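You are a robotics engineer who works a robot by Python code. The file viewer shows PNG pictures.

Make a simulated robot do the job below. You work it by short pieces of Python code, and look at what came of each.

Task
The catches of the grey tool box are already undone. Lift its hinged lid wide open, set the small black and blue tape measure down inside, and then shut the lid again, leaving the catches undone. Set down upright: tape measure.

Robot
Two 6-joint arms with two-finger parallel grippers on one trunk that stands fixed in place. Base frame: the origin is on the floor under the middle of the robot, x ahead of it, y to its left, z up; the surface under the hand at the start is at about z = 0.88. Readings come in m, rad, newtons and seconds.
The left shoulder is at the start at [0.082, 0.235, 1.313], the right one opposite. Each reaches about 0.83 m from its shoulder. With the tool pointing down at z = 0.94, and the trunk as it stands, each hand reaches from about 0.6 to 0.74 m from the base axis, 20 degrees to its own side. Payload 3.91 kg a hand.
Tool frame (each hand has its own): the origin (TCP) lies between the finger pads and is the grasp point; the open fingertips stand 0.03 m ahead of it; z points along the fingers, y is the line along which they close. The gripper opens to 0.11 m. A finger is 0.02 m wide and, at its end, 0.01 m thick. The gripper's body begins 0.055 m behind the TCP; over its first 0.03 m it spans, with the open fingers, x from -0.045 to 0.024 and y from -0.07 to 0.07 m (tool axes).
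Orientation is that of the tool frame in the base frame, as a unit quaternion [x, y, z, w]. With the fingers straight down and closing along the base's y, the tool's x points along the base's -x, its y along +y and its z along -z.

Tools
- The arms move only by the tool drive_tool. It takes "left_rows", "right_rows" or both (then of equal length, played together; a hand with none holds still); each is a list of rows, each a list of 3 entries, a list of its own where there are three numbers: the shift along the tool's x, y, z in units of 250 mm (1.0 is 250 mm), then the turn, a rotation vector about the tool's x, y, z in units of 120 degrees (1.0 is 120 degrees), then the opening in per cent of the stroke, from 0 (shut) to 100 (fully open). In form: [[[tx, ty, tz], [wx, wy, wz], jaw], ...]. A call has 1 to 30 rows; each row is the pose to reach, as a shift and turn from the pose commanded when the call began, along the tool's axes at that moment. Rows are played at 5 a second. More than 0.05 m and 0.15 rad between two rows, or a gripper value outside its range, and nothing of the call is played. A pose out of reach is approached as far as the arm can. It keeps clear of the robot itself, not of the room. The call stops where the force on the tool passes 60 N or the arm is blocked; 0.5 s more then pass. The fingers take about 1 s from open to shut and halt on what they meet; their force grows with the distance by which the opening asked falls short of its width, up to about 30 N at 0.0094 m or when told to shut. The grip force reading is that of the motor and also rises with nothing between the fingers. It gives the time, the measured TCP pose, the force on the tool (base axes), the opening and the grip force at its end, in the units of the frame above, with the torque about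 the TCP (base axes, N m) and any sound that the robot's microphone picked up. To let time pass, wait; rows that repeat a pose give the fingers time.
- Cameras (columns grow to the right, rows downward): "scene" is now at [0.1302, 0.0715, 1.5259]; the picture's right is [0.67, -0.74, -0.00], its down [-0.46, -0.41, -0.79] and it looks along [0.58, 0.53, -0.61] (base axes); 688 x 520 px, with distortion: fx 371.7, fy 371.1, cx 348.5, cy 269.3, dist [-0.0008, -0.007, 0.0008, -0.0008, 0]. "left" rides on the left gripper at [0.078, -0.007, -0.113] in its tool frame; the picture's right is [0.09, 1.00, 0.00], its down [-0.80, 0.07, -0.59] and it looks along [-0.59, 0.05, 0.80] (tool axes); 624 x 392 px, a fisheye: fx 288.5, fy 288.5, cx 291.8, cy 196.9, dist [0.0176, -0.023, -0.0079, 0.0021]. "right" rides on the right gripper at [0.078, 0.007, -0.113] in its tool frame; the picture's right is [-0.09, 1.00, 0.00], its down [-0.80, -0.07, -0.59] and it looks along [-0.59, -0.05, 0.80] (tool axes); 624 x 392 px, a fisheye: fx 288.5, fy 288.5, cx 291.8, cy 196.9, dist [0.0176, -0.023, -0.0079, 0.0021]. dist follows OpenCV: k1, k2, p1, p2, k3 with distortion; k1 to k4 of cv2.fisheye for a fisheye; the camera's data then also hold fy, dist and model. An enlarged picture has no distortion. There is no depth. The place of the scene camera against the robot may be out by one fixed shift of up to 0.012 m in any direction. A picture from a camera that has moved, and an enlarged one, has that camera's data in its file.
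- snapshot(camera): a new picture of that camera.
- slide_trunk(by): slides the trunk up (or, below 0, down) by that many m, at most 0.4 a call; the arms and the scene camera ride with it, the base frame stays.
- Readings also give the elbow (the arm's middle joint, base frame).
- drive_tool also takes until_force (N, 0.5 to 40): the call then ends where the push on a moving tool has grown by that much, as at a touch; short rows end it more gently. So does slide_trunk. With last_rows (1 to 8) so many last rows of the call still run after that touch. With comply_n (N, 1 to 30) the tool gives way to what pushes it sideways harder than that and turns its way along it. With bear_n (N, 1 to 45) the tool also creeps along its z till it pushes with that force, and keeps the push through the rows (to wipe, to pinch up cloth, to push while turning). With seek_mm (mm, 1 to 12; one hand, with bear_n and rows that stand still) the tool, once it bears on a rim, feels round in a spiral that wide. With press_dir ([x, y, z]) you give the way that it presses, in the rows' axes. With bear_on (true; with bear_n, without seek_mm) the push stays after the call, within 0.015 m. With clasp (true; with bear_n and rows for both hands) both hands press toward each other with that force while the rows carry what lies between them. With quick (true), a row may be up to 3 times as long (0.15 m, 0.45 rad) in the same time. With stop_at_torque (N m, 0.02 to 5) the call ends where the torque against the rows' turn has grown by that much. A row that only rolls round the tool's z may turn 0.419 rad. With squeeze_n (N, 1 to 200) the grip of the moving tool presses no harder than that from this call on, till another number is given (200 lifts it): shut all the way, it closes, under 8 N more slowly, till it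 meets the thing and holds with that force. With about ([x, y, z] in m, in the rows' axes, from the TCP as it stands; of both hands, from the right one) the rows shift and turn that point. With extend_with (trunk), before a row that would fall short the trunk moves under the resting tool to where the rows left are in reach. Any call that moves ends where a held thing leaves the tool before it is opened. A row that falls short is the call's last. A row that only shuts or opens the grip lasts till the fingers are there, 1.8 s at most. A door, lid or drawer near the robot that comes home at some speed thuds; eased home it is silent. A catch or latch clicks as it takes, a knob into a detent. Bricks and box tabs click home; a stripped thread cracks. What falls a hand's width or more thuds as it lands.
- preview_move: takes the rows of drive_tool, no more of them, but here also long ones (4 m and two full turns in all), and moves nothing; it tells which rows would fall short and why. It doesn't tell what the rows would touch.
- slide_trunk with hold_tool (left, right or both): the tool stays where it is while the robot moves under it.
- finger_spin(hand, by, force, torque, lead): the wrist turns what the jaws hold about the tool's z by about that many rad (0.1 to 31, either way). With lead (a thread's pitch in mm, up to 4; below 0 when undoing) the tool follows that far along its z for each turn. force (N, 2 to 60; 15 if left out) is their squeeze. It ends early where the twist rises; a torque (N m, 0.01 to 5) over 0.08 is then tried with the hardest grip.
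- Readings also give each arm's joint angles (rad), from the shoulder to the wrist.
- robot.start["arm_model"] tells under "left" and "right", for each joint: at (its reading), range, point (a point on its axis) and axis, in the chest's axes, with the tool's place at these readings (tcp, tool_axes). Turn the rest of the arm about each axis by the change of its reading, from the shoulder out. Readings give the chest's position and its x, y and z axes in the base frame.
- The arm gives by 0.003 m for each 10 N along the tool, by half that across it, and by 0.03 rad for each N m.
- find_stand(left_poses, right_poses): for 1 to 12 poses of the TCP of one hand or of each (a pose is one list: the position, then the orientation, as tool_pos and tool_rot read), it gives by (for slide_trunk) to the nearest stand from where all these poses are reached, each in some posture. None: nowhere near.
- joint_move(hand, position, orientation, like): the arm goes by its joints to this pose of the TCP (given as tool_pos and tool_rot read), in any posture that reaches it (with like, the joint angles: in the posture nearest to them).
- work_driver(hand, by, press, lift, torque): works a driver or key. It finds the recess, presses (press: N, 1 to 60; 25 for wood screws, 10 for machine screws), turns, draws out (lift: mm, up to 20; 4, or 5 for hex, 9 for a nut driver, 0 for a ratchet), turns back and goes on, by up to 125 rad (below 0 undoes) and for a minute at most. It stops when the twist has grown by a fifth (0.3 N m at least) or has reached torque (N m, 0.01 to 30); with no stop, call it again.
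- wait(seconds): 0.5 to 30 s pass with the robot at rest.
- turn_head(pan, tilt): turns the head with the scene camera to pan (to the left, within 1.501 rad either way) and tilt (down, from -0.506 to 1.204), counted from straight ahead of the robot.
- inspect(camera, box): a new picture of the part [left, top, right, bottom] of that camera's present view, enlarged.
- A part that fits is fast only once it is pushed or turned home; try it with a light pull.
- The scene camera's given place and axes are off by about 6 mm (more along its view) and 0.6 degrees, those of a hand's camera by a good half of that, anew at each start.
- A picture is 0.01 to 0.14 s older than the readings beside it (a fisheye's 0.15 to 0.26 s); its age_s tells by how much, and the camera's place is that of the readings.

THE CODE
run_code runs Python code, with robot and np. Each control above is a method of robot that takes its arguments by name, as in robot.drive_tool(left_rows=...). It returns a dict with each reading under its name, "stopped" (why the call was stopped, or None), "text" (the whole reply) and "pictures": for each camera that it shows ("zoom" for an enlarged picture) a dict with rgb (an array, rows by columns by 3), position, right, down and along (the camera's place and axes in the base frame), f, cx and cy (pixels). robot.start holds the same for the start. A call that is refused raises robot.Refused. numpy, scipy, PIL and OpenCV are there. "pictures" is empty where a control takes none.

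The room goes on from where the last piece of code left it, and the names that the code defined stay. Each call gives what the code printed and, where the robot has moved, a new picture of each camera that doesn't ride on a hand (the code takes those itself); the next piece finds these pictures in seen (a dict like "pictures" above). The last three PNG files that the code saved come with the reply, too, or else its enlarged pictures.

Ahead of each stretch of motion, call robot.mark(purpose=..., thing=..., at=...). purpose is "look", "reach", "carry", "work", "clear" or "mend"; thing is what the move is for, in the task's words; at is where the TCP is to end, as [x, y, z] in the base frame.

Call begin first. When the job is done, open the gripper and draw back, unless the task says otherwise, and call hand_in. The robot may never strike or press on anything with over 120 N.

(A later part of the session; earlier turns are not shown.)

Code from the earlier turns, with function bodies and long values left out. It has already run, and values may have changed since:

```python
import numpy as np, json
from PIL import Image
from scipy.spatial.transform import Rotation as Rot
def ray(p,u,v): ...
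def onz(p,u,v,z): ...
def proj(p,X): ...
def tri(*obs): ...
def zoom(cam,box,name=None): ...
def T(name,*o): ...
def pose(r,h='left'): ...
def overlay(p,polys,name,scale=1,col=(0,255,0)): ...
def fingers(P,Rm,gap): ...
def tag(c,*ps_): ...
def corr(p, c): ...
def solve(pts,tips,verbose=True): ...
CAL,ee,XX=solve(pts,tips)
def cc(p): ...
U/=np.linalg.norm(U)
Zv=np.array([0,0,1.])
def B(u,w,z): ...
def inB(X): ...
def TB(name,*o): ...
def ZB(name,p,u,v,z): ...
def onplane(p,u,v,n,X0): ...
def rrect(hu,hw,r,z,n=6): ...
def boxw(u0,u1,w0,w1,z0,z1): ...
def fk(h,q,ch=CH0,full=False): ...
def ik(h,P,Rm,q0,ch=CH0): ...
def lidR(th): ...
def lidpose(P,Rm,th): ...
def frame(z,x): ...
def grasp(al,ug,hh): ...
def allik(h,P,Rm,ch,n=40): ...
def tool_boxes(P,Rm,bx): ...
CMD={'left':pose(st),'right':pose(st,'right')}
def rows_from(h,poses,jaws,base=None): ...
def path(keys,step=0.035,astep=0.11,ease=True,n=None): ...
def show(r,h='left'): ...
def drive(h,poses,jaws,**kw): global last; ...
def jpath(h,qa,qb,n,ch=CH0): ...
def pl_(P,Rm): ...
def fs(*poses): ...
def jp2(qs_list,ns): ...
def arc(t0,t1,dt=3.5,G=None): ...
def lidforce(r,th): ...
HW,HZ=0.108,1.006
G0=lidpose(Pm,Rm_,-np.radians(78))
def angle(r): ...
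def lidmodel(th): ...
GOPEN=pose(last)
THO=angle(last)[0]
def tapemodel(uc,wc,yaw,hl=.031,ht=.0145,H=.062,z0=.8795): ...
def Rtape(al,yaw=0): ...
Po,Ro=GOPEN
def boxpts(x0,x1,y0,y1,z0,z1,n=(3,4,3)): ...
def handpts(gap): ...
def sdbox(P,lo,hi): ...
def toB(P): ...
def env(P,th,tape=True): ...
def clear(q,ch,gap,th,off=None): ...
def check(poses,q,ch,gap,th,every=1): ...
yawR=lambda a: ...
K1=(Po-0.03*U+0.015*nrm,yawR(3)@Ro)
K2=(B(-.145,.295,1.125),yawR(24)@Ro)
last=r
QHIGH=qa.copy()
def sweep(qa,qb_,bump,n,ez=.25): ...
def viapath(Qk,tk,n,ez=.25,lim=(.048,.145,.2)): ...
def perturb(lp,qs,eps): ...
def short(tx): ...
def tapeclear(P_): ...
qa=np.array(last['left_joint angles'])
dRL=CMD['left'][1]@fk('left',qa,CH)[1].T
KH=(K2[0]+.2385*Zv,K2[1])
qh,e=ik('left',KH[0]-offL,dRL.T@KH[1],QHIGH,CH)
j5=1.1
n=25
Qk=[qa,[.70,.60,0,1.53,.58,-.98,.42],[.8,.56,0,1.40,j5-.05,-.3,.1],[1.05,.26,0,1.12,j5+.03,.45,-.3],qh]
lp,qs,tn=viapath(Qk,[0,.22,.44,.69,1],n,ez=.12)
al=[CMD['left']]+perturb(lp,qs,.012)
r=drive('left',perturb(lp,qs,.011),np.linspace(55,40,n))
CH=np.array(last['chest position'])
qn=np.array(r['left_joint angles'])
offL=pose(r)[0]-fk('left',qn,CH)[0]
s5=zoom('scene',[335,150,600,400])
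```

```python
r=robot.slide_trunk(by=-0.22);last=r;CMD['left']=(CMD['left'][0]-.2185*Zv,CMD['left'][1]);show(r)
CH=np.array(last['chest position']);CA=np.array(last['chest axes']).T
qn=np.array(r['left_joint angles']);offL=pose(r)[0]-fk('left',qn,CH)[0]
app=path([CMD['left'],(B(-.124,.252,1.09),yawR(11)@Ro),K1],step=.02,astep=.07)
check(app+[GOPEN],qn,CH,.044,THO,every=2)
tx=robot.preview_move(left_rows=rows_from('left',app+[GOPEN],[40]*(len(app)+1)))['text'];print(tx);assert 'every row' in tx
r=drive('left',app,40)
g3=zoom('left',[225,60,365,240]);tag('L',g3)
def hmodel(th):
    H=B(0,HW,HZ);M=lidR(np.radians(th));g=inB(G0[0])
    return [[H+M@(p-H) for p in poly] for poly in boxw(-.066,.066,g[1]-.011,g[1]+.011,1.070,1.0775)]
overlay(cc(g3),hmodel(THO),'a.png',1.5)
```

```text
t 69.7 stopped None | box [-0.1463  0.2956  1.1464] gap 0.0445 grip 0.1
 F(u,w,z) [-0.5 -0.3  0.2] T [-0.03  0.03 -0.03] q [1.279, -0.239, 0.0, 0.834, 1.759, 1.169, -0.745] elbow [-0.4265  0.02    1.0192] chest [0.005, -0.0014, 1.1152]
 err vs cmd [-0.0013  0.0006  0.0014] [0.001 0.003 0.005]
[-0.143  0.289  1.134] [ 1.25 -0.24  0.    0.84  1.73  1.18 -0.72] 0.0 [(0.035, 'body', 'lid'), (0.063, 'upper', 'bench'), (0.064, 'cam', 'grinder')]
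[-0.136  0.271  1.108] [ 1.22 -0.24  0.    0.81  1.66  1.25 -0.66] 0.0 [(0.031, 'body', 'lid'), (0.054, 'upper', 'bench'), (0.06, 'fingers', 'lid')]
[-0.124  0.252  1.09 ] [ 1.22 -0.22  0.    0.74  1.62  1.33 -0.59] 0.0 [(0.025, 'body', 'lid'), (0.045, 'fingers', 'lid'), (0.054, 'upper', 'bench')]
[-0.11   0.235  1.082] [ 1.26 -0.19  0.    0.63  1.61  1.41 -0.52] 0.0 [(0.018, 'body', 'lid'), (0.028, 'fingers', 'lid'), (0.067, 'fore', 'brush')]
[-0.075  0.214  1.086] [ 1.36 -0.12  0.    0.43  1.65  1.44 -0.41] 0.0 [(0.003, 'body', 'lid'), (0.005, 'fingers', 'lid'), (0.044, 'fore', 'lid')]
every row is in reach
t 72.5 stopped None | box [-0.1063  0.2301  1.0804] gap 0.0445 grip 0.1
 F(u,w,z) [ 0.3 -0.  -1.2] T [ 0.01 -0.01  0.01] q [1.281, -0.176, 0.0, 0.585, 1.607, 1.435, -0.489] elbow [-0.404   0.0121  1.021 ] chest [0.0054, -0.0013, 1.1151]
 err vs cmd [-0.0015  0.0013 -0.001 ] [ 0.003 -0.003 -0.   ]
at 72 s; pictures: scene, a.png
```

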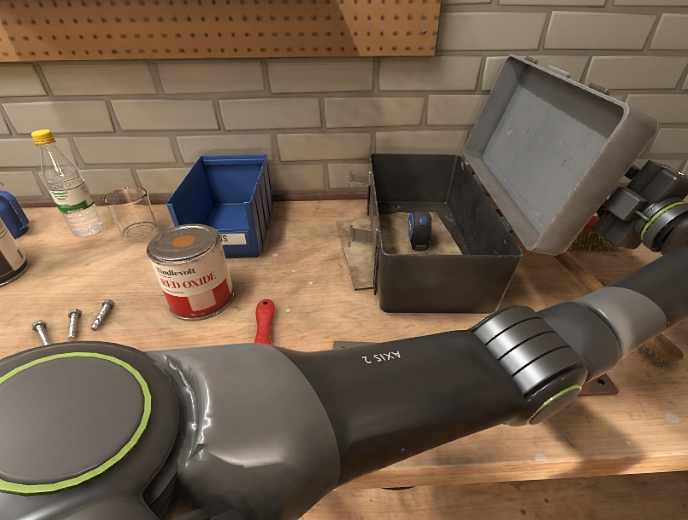

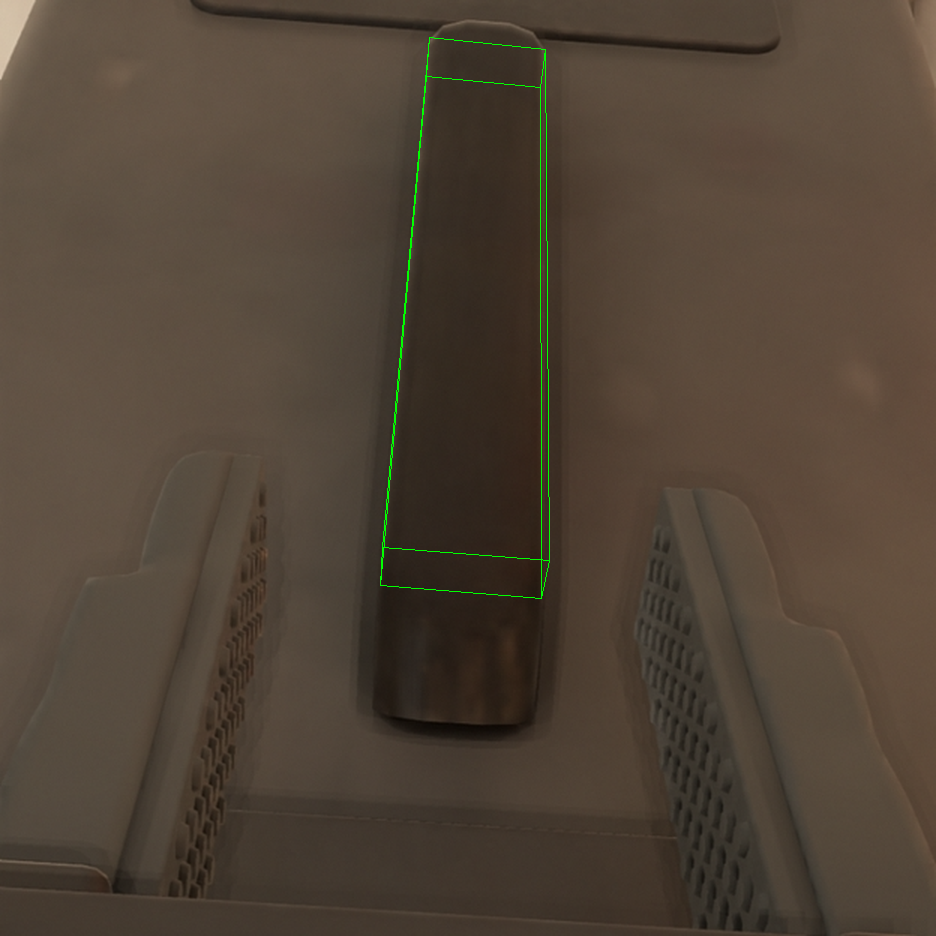

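```python
CMD['left']=pose(last)
lp=path([CMD['left'],GOPEN],step=.012)
r=drive('left',lp,np.linspace(40,35,len(lp)))
assert not r['stopped'] and np.linalg.norm(r['left_ft_force'])<3
r=drive('left',[GOPEN]*2,0)
g4=zoom('left',[225,90,365,240],'a.png')
assert .019<r['left_finger_gap']<.025
CMD['left']=pose(r);G0=lidpose(*CMD['left'],-np.radians(THO));print(inB(G0[0]))
robot.mark(purpose='work',thing='shut the lid of the grey tool box',at=G0[0].tolist())
lp=arc(THO,78)
tx=robot.preview_move(left_rows=rows_from('left',lp,[0]*len(lp)))['text'];print(tx);assert 'every row' in tx
r=drive('left',lp,0);lidforce(r,78);print(angle(r))
```

```text
t 75.4 stopped None | box [-0.0747  0.2126  1.0878] gap 0.0384 grip 0.1
 F(u,w,z) [-0.4 -0.3 -0.9] T [-0.02 -0.03  0.02] q [1.36, -0.112, 0.0, 0.429, 1.651, 1.442, -0.415] elbow [-0.384   0.0104  1.051 ] chest [0.0054, -0.0012, 1.1151]
 err vs cmd [ 0.0001 -0.0018  0.002 ] [-0.003  0.001  0.   ]
t 76.5 stopped None | box [-0.0726  0.2137  1.0846] gap 0.022 grip 29.7
 F(u,w,z) [-0.7 -0.9  1.1] T [-0.03  0.04  0.  ] q [1.36, -0.112, 0.0, 0.424, 1.649, 1.442, -0.408] elbow [-0.3848  0.0124  1.0491] chest [0.0059, -0.001, 1.1153]
 err vs cmd [ 0.0022 -0.0007 -0.0012] [-0.003  0.001  0.   ]
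[-0.0726  0.0016  1.0837]
every row is in reach
t 78.9 stopped None | box [-0.0729  0.1591  1.1266] gap 0.022 grip 30.1
 F(u,w,z) [ -0.1  -0.9 -10.9] T [-0.39  0.07 -0.02] q [1.222, -0.066, 0.0, 0.979, 1.852, 1.518, -0.363] elbow [-0.3734 -0.012   1.005 ] chest [0.0086, 0.0005, 1.1153]
 err vs cmd [-0.0002 -0.0028  0.0004] [-0.008 -0.008  0.001]
 radial -10.4 tangent 3.4 hinge torque 0.054
(np.float64(76.8378963179644), np.float64(77.35514027201945))
at 79 s; pictures: scene, a.png
```

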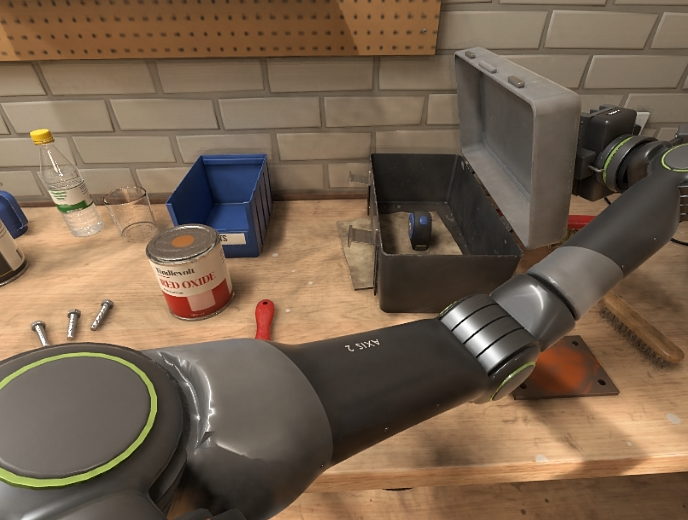

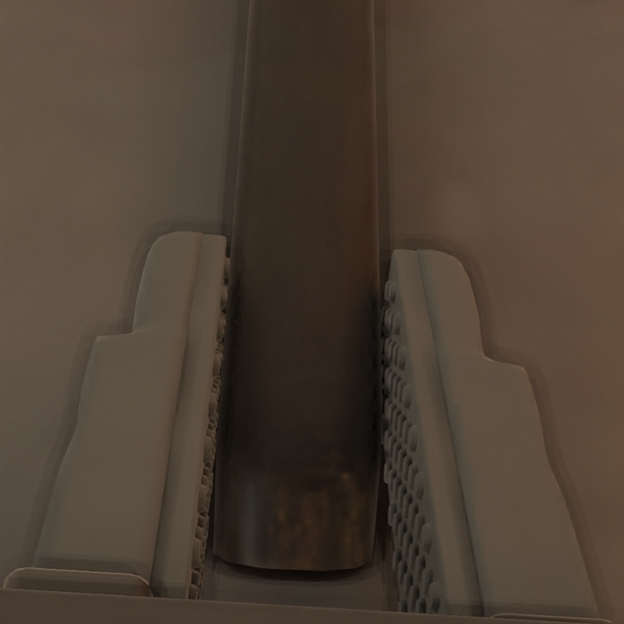

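```python
Pm,Rm_=pose(last);d=Pm-B(inB(Pm)[0],HW,HZ);rad=d/np.linalg.norm(d)
Pc,Rc=CMD['left']
r=drive('left',[(Pc-.0015*Zv-.0005*rad,Rc),(Pc-.003*Zv-.001*rad,Rc)],0);lidforce(r,78)
assert np.linalg.norm(r['left_ft_force'])<9
r=robot.slide_trunk(by=0.19,hold_tool='left');last=r;show(r);lidforce(r,78);print(angle(r))
s5=zoom('scene',[335,130,600,400]);tag('S',s5);overlay(cc(s5),lidmodel(angle(r)[0]),'a.png',1.5)
```

```text
t 79.6 stopped None | box [-0.0732  0.1593  1.1262] gap 0.022 grip 29.9
 F(u,w,z) [ 2.8  1.5 -3. ] T [-0.29 -0.05  0.05] q [1.22, -0.066, 0.0, 0.977, 1.848, 1.517, -0.361] elbow [-0.3717 -0.0092  1.0071] chest [0.0083, 0.0001, 1.1154]
 err vs cmd [-0.0006 -0.0021  0.0039] [-0.005 -0.008  0.002]
 radial -2.2 tangent 2.6 hinge torque 0.042
t 82.9 stopped None | box [-0.0723  0.1606  1.1259] gap 0.022 grip 30.4
 F(u,w,z) [ 2.8  1.2 -0.5] T [-0.16  0.13  0.09] q [1.0, -0.126, 0.0, 0.745, 1.696, 1.407, 0.063] elbow [-0.4019 -0.036   1.1244] chest [0.0084, -0.0, 1.3029]
 err vs cmd [ 0.0003 -0.0009  0.0036] [ 0.004 -0.008 -0.001]
 radial 0.0 tangent 1.3 hinge torque 0.015
(np.float64(77.54608507846643), np.float64(77.85005367522137))
at 83 s; pictures: scene, a.png
```

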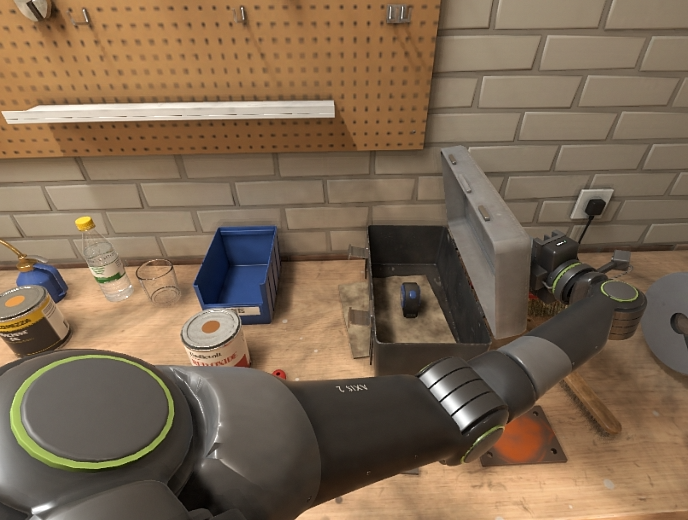

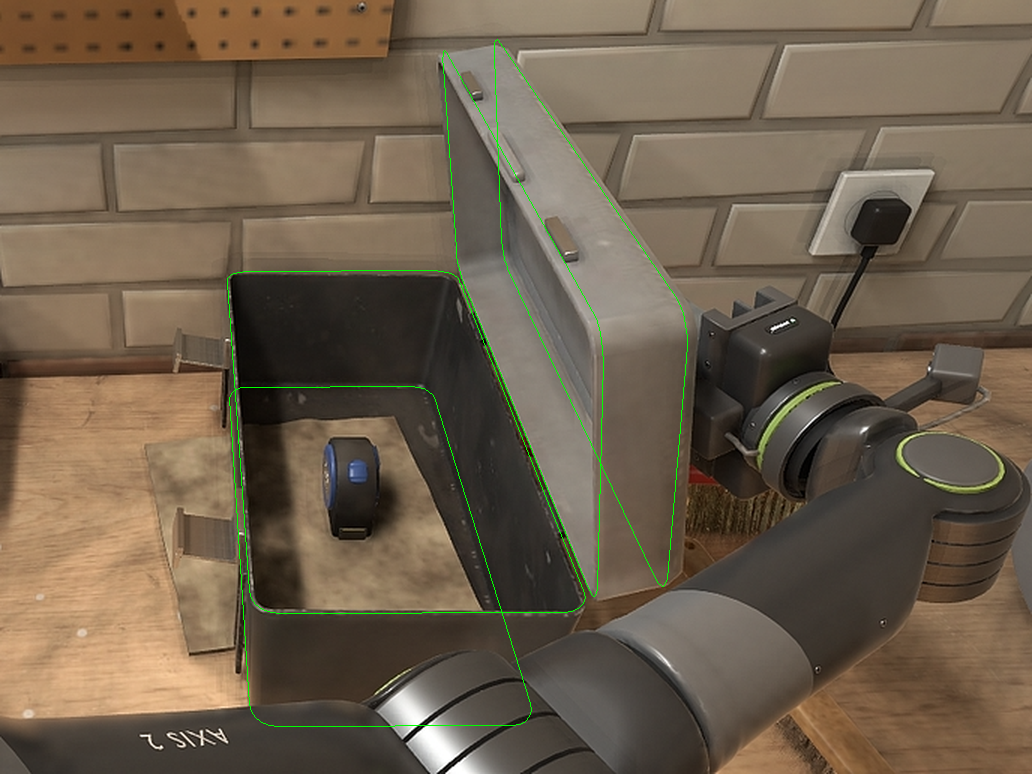

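```python
CMD['left']=pose(last);th0=float(np.mean(angle(last)));G0=lidpose(*CMD['left'],-np.radians(th0));print(inB(G0[0]),th0)
def arcb(t0,t1,dt=3.5):
    n=int(np.ceil(abs(t1-t0)/dt*1.15))+1;s=np.arange(1,n+1)/n;s=0.6*s+0.4*(3*s**2-2*s**3);out=[]
    for x in s:
        t=t0+(t1-t0)*x;P_,R_=lidpose(*G0,np.radians(t));d=P_-B(inB(P_)[0],HW,HZ);d/=np.linalg.norm(d)
        out.append((P_-d*.002*np.sin(np.pi*max(t,0)/th0)**.7 if t<th0 else P_,R_))
    return out
CH=np.array(last['chest position']);qn=np.array(last['left_joint angles']);offL=pose(last)[0]-fk('left',qn,CH)[0]
lp=arcb(th0,7)
q=qn
for P_,R_ in lp: q,e=ik('left',P_-offL,R_,q,CH)
print(q.round(2),[c for c in clear(q,CH,.022,7) if c[2]!='lid'][:3])
tx=robot.preview_move(left_rows=rows_from('left',lp,[0]*len(lp)))['text'];print(len(lp),tx);assert 'every row' in tx
robot.mark(purpose='work',thing='shut the lid of the grey tool box',at=G0[0].tolist())
r=drive('left',lp,0);lidforce(r,7);print(angle(r))
s5=zoom('scene',[335,180,530,400]);tag('S',s5);overlay(cc(s5),lidmodel(angle(r)[0]),'a.png',1.5)
```

```text
[-0.0723  0.0021  1.0829] 77.6980693768439
[0.51 0.06 0.   1.7  2.34 1.31 0.61] [(0.058, 'upper', 'bench'), (0.077, 'body', 'boxN'), (0.083, 'body', 'boxB')]
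25 every row is in reach
t 88.3 stopped None | box [-0.074   0.0105  1.0926] gap 0.022 grip 30.4
 F(u,w,z) [ 1.9  2.5 -7.4] T [-0.08  0.09 -0.03] q [0.51, 0.063, 0.0, 1.703, 2.349, 1.312, 0.613] elbow [-0.4131 -0.173   1.0095] chest [0.0078, 0.0008, 1.3032]
 err vs cmd [-0.0017 -0.0023 -0.0021] [-0.006  0.006 -0.003]
 radial -6.8 tangent -3.9 hinge torque -0.583
(np.float64(5.638571045545782), np.float64(6.964039620324986))
at 88 s; pictures: scene, a.png
```

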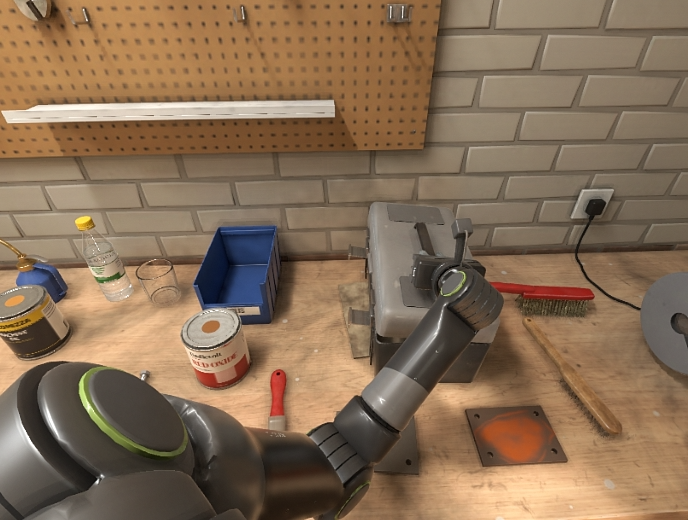

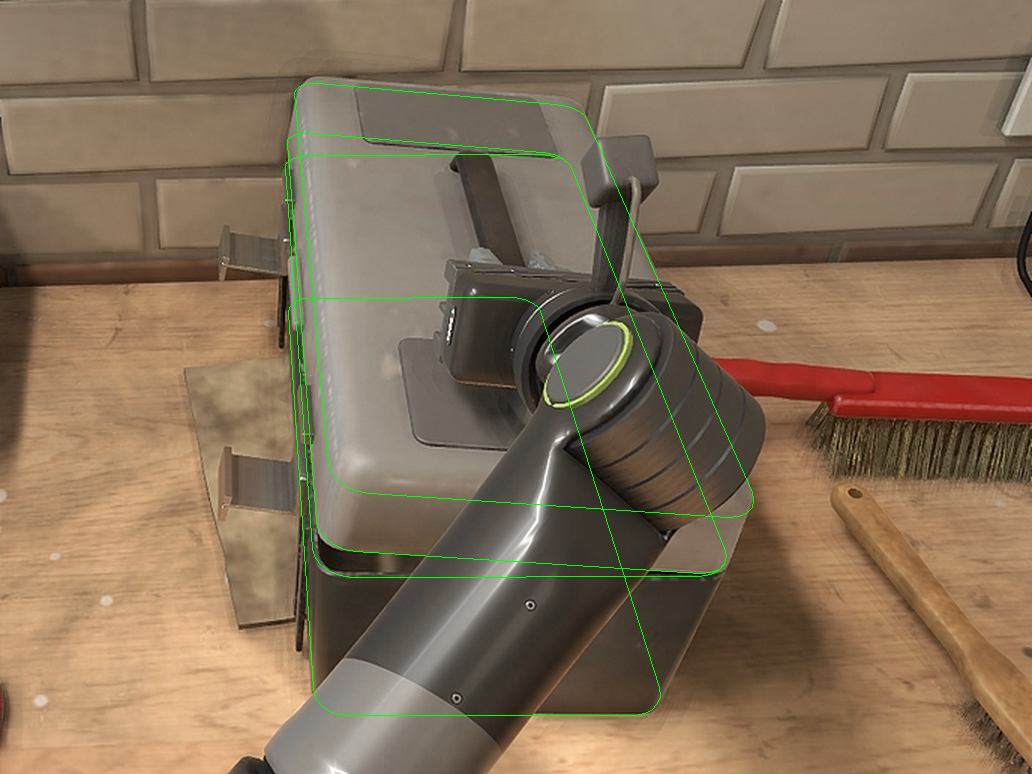

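```python
lp=[]
ts=np.linspace(7,-2.5,13)[1:]
for i,t in enumerate(ts):
    P_,R_=lidpose(*G0,np.radians(t));d=P_-B(inB(P_)[0],HW,HZ);d/=np.linalg.norm(d)
    R_=lidpose(*G0,np.radians(max(t,0)))[1]
    lp.append((P_-d*(.0008+.0022*min(1,(i+1)/4)),R_))
r=drive('left',lp,0,until_force=5.5);lidforce(r,0);print(angle(r));print(r['text'][-300:])
s5=zoom('scene',[345,290,505,400]);tag('S',s5);overlay(cc(s5),[],'a.png',1.5)
```

```text
t 90.1 stopped stopped in row 7 (left hand): the force on the tool changed by as much as was asked; the commanded pose now lies on the row's line, as far along as the tool got | box [-0.0734  0.0057  1.087 ] gap 0.0219 grip 29.8
 F(u,w,z) [ 1.2 -2.4 -5.7] T [ 0.23  0.03 -0.02] q [0.487, 0.075, 0.0, 1.719, 2.381, 1.297, 0.668] elbow [-0.4172 -0.1818  1.0038] chest [0.0075, 0.0008, 1.3033]
 err vs cmd [0. 0. 0.] [0. 0. 0.]
heard thud
 radial -1.7 tangent -6.0 hinge torque -0.549
(np.float64(2.4071299394664902), np.float64(3.3850822452307385))
08, 1.3033]
chest axes: [[1.0, 0.0001, -0.0053], [-0.0001, 1.0, -0.0008], [0.0053, 0.0008, 1.0]]
head pan, tilt: [0.737, 0.656]
heard: thud
stopped in row 7 (left hand): the force on the tool changed by as much as was asked; the commanded pose now lies on the row's line, as far along as the tool got
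at 90 s; pictures: scene, a.png
```

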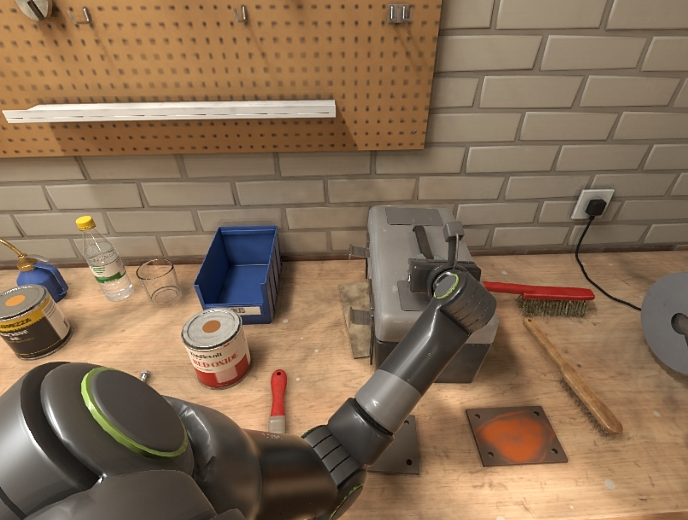

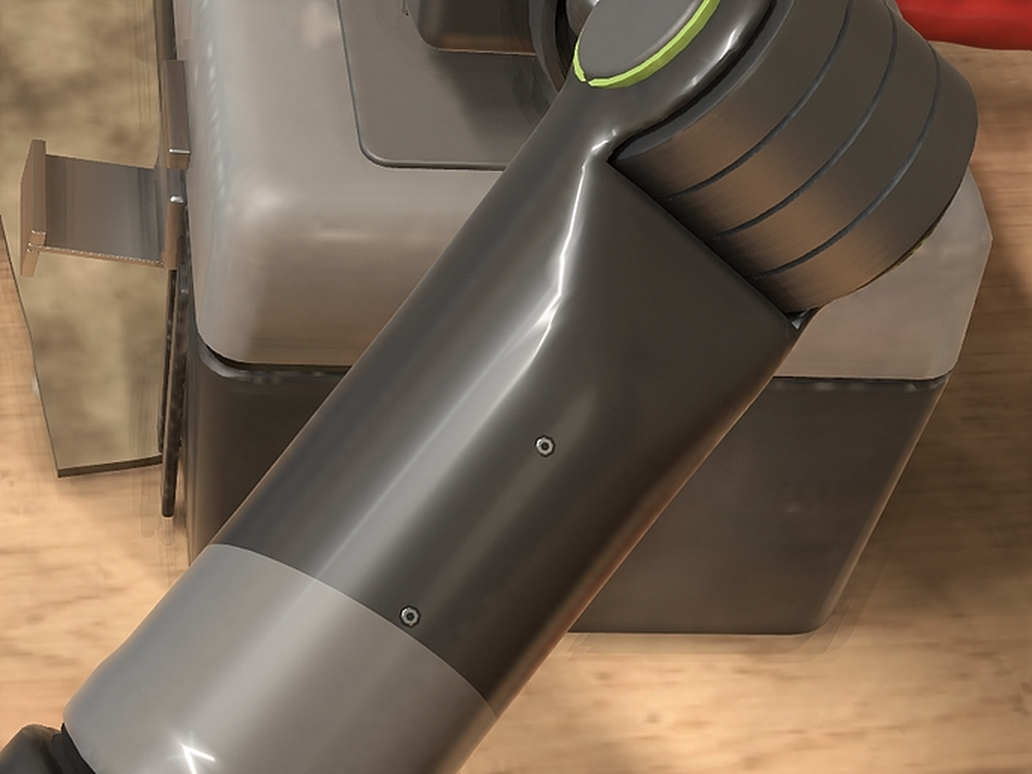

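```python
Gn=pose(last);CMD['left']=Gn
lp=[lidpose(*Gn,-np.radians(t)) for t in np.linspace(0,2.4,11)[1:]]
r=drive('left',lp+lp[-1:],0);lidforce(r,0);print(angle(r))
s6=zoom('scene',[345,290,505,400]);tag('S',s6);overlay(cc(s6),[],'a.png',1.5)
```

```text
t 92.3 stopped None | box [-0.0746  0.0042  1.0838] gap 0.0219 grip 30.2
 F(u,w,z) [ 2.4 -1.7  0.6] T [ 0.4  -0.02 -0.05] q [0.473, 0.086, 0.0, 1.73, 2.405, 1.283, 0.709] elbow [-0.4129 -0.1928  1.003 ] chest [0.0063, 0.0007, 1.3028]
 err vs cmd [-0.0012  0.0018  0.0012] [-0.002 -0.008 -0.001]
 radial 1.8 tangent -0.6 hinge torque 0.323
(np.float64(0.8865846218788188), np.float64(0.627039552832655))
at 92 s; pictures: scene, a.png
```

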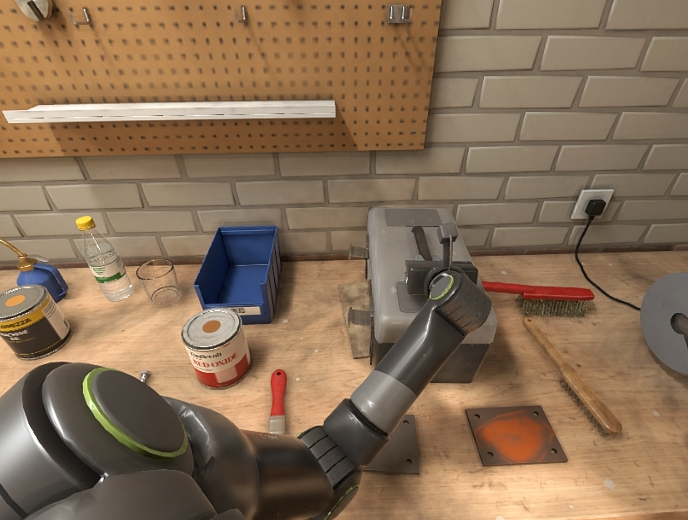

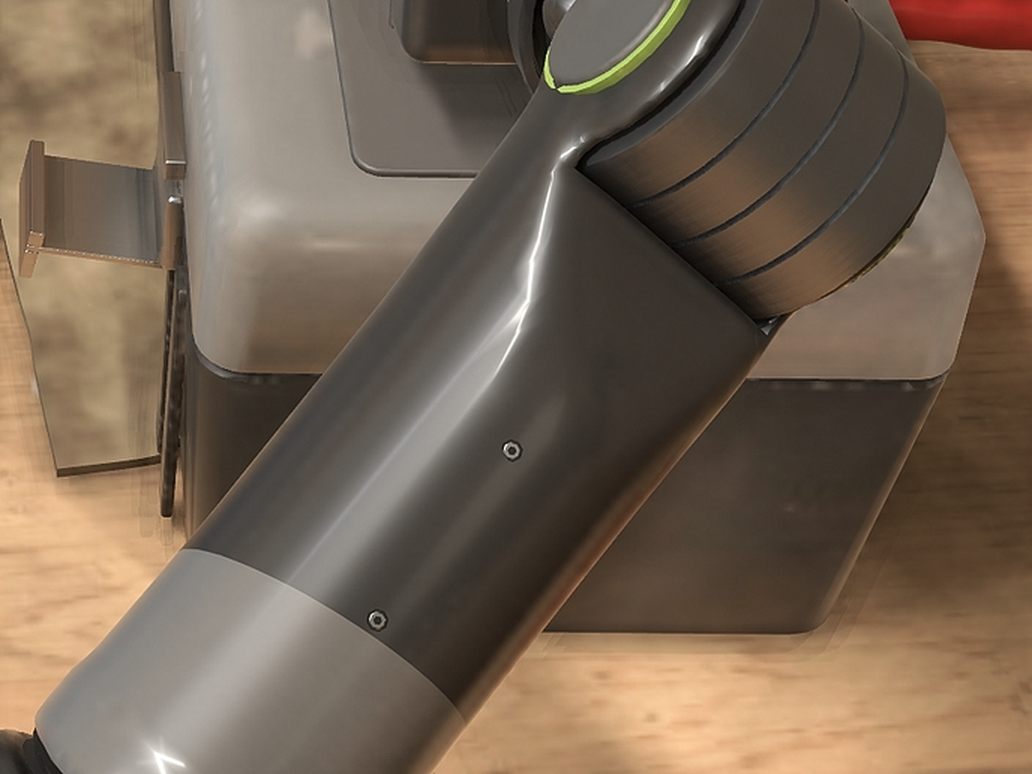

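```python
Pn,Rn=CMD['left']
Pend=B(-.15,0,1.21)
lp=path([CMD['left'],(Pn+.035*Zv-.012*U,Rn),(Pend,Rn)],step=.022)
check(lp,np.array(last['left_joint angles']),CH,.1,0,every=3)
tx=robot.preview_move(left_rows=rows_from('left',lp,[100]*len(lp)))['text'];print(tx);assert 'every row' in tx
robot.mark(purpose='clear',thing='shut lid of the grey tool box',at=Pend.tolist())
r=drive('left',[CMD['left']],40)
r=drive('left',lp,np.linspace(45,100,len(lp)))
Sf=robot.snapshot(camera='scene')['pictures']['scene'];tag('S',Sf)
s7=zoom('scene',[320,185,520,400]);tag('S',s7);overlay(cc(s7),[rrect(.2,.1035,.018,1.005),rrect(.192,.098,.018,.8795)]+[[XX[n]] for n in XX if n[:2] in('l_','pa')],'a.png',1.6)
overlay(cc(Sf),[[XX[n]] for n in XX if n[0] in 'gow' or n in('brushhole',)]+boxw(-.03,.2,-.48,-.327,.88,1.003)+[[B(-.1532,-.4005,1.0006)]],'b.png',1.8)
Lf=robot.snapshot(camera='left')['pictures']['left'];Image.fromarray(Lf['rgb']).resize((1248,784),Image.LANCZOS).save('c.png')
```

```text
[-0.076  0.002  1.093] [0.48 0.09 0.   1.76 2.42 1.32 0.68] 0.0 [(0.013, 'body', 'lid'), (0.013, 'fingers', 'lid'), (0.053, 'upper', 'bench')]
[-0.094  0.002  1.135] [0.53 0.07 0.   1.87 2.42 1.44 0.58] 0.0 [(0.055, 'body', 'lid'), (0.055, 'fingers', 'lid'), (0.061, 'upper', 'bench')]
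[-0.122  0.001  1.18 ] [0.58 0.02 0.   1.98 2.37 1.56 0.45] 0.0 [(0.071, 'upper', 'bench'), (0.099, 'body', 'lid'), (0.099, 'fingers', 'lid')]
[-0.15 -0.    1.21] [ 0.63 -0.05  0.    2.07  2.3   1.63  0.35] 0.0 [(0.08, 'upper', 'bench'), (0.116, 'fore', 'bench'), (0.13, 'fingers', 'lid')]
every row is in reach
t 95.2 stopped None | box [-0.0741  0.0074  1.0856] gap 0.0439 grip 0.1
 F(u,w,z) [ 0.7  0.7 -0.3] T [0.01 0.01 0.01] q [0.48, 0.079, 0.0, 1.721, 2.396, 1.285, 0.723] elbow [-0.4176 -0.1859  1.0035] chest [0.0062, -0.0011, 1.3032]
 err vs cmd [-0.0007  0.005   0.003 ] [-0.01  -0.01   0.008]
t 97.6 stopped None | box [-0.1513  0.0018  1.2083] gap 0.1096 grip 0.1
 F(u,w,z) [ 0.3 -0.4  0.6] T [ 0.02 -0.04 -0.03] q [0.625, -0.066, 0.0, 2.058, 2.288, 1.613, 0.368] elbow [-0.4293 -0.1199  1.0296] chest [0.0058, -0.0014, 1.3032]
 err vs cmd [-0.0013  0.0018 -0.0017] [-0.008 -0.007  0.008]
at 98 s; pictures: scene, a.png, b.png, c.png
```

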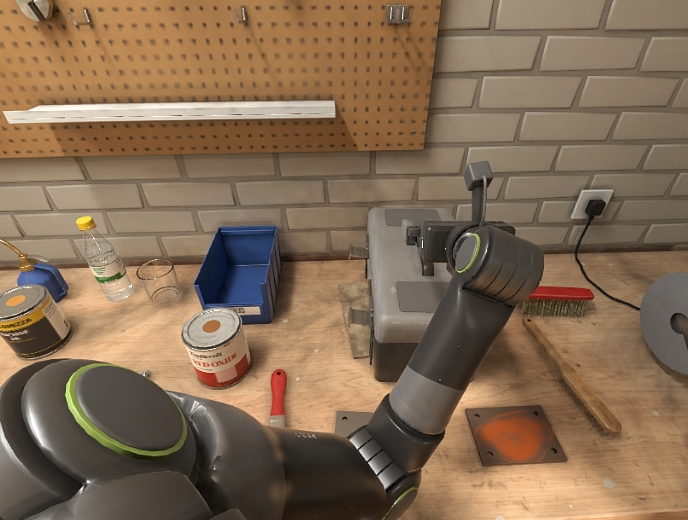

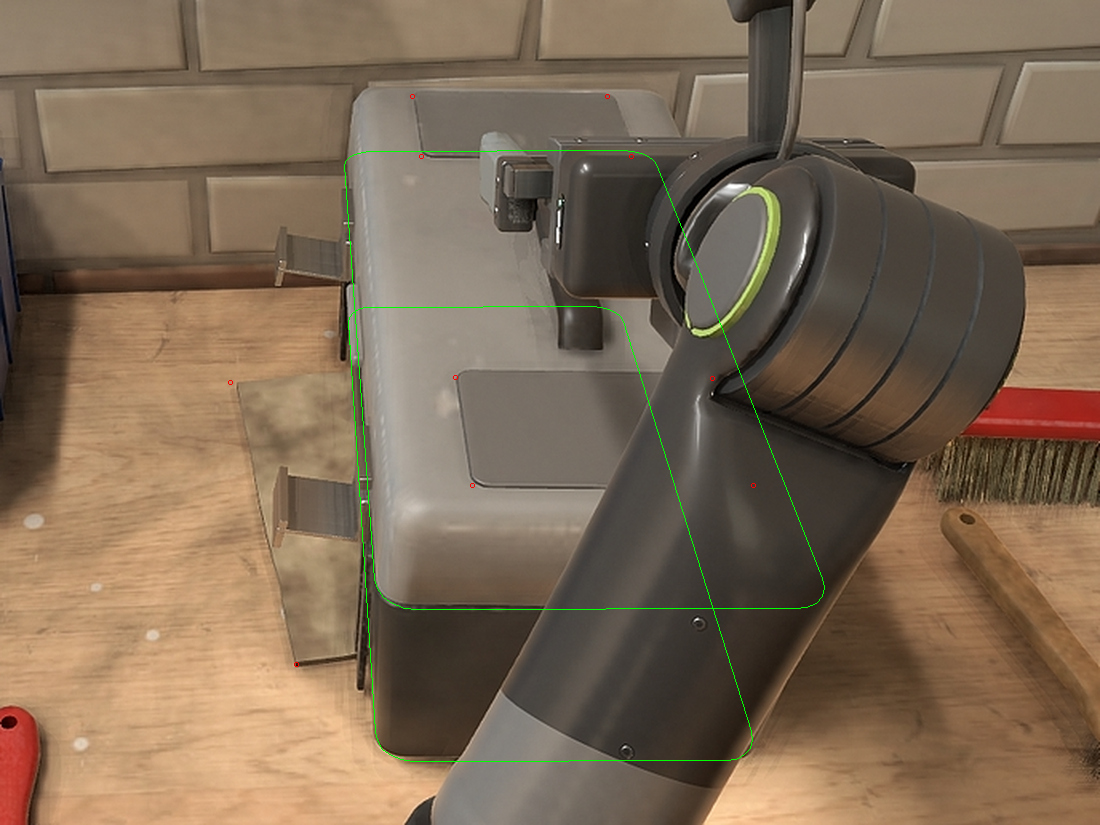

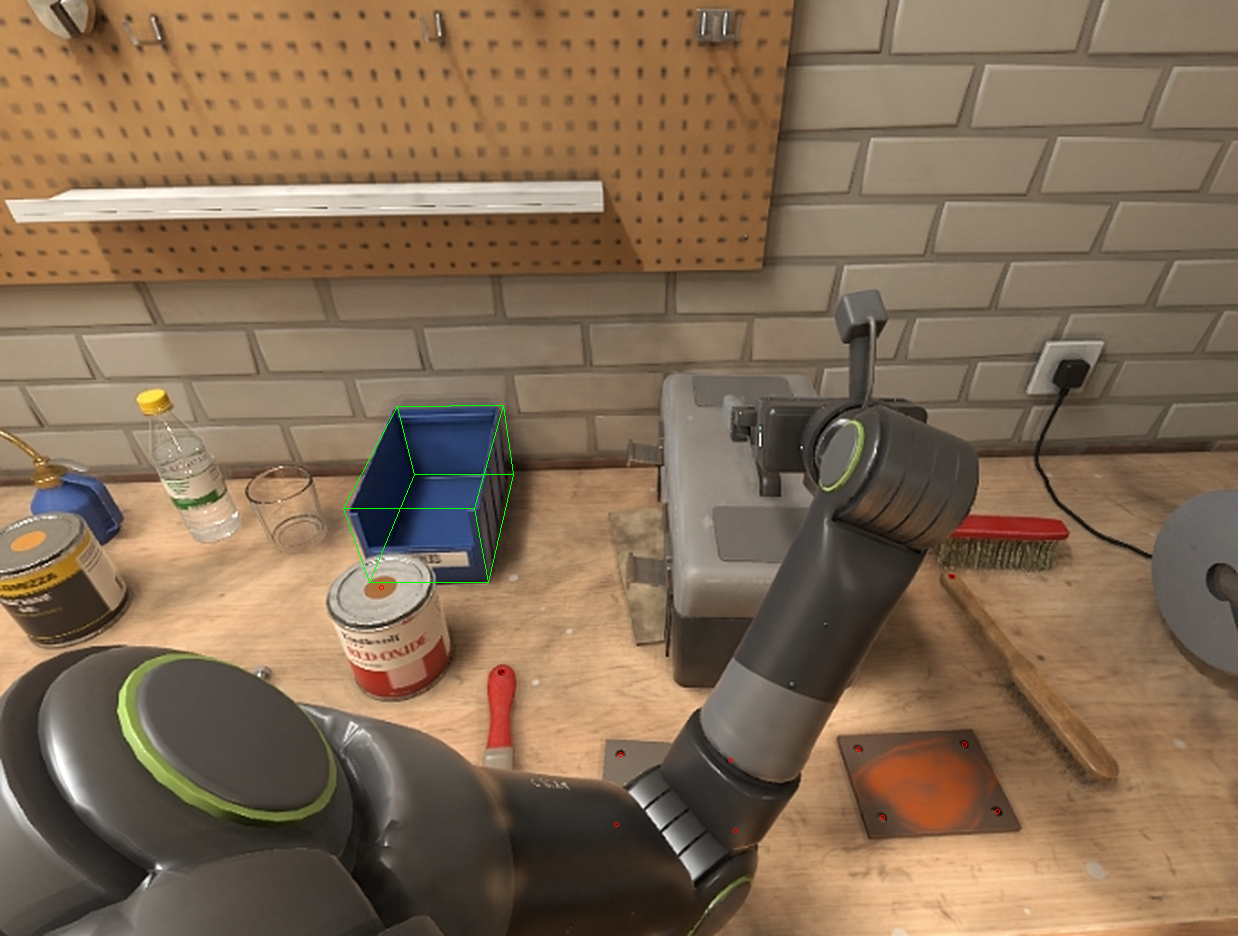

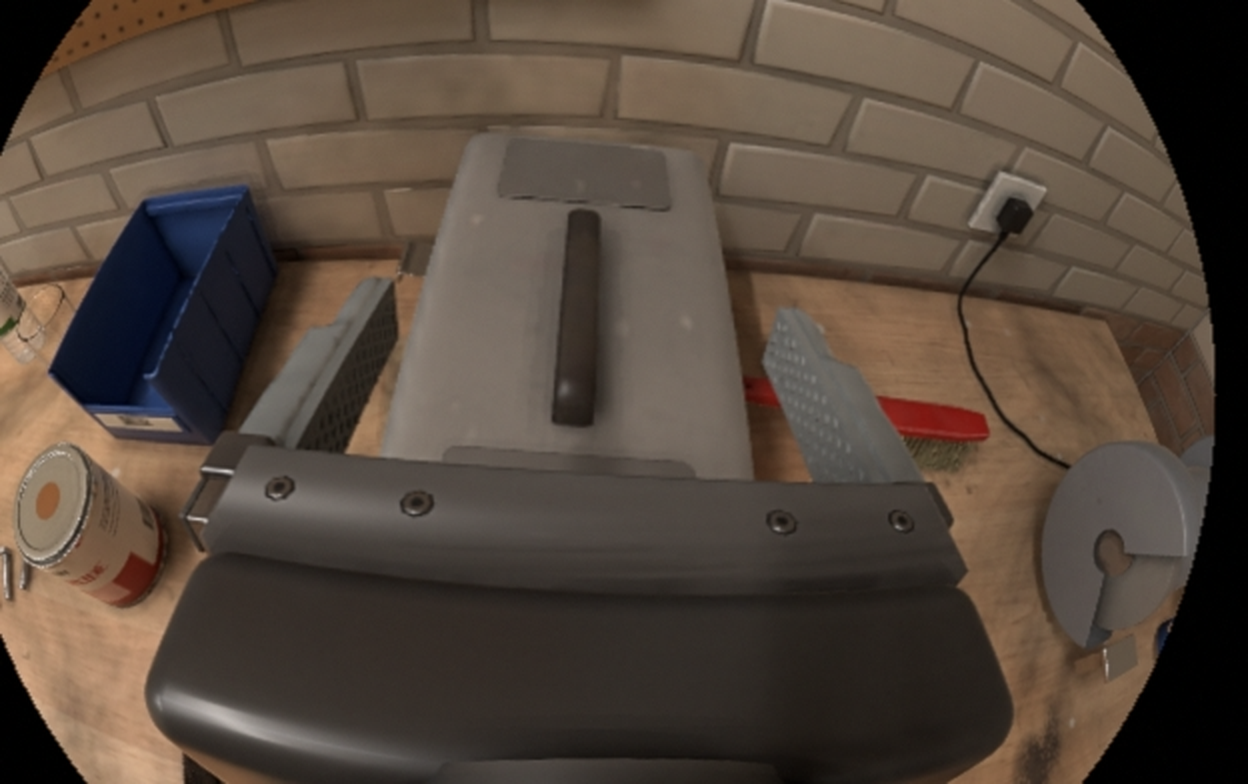

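Request:
hand_in()

```text
Handed in.
```

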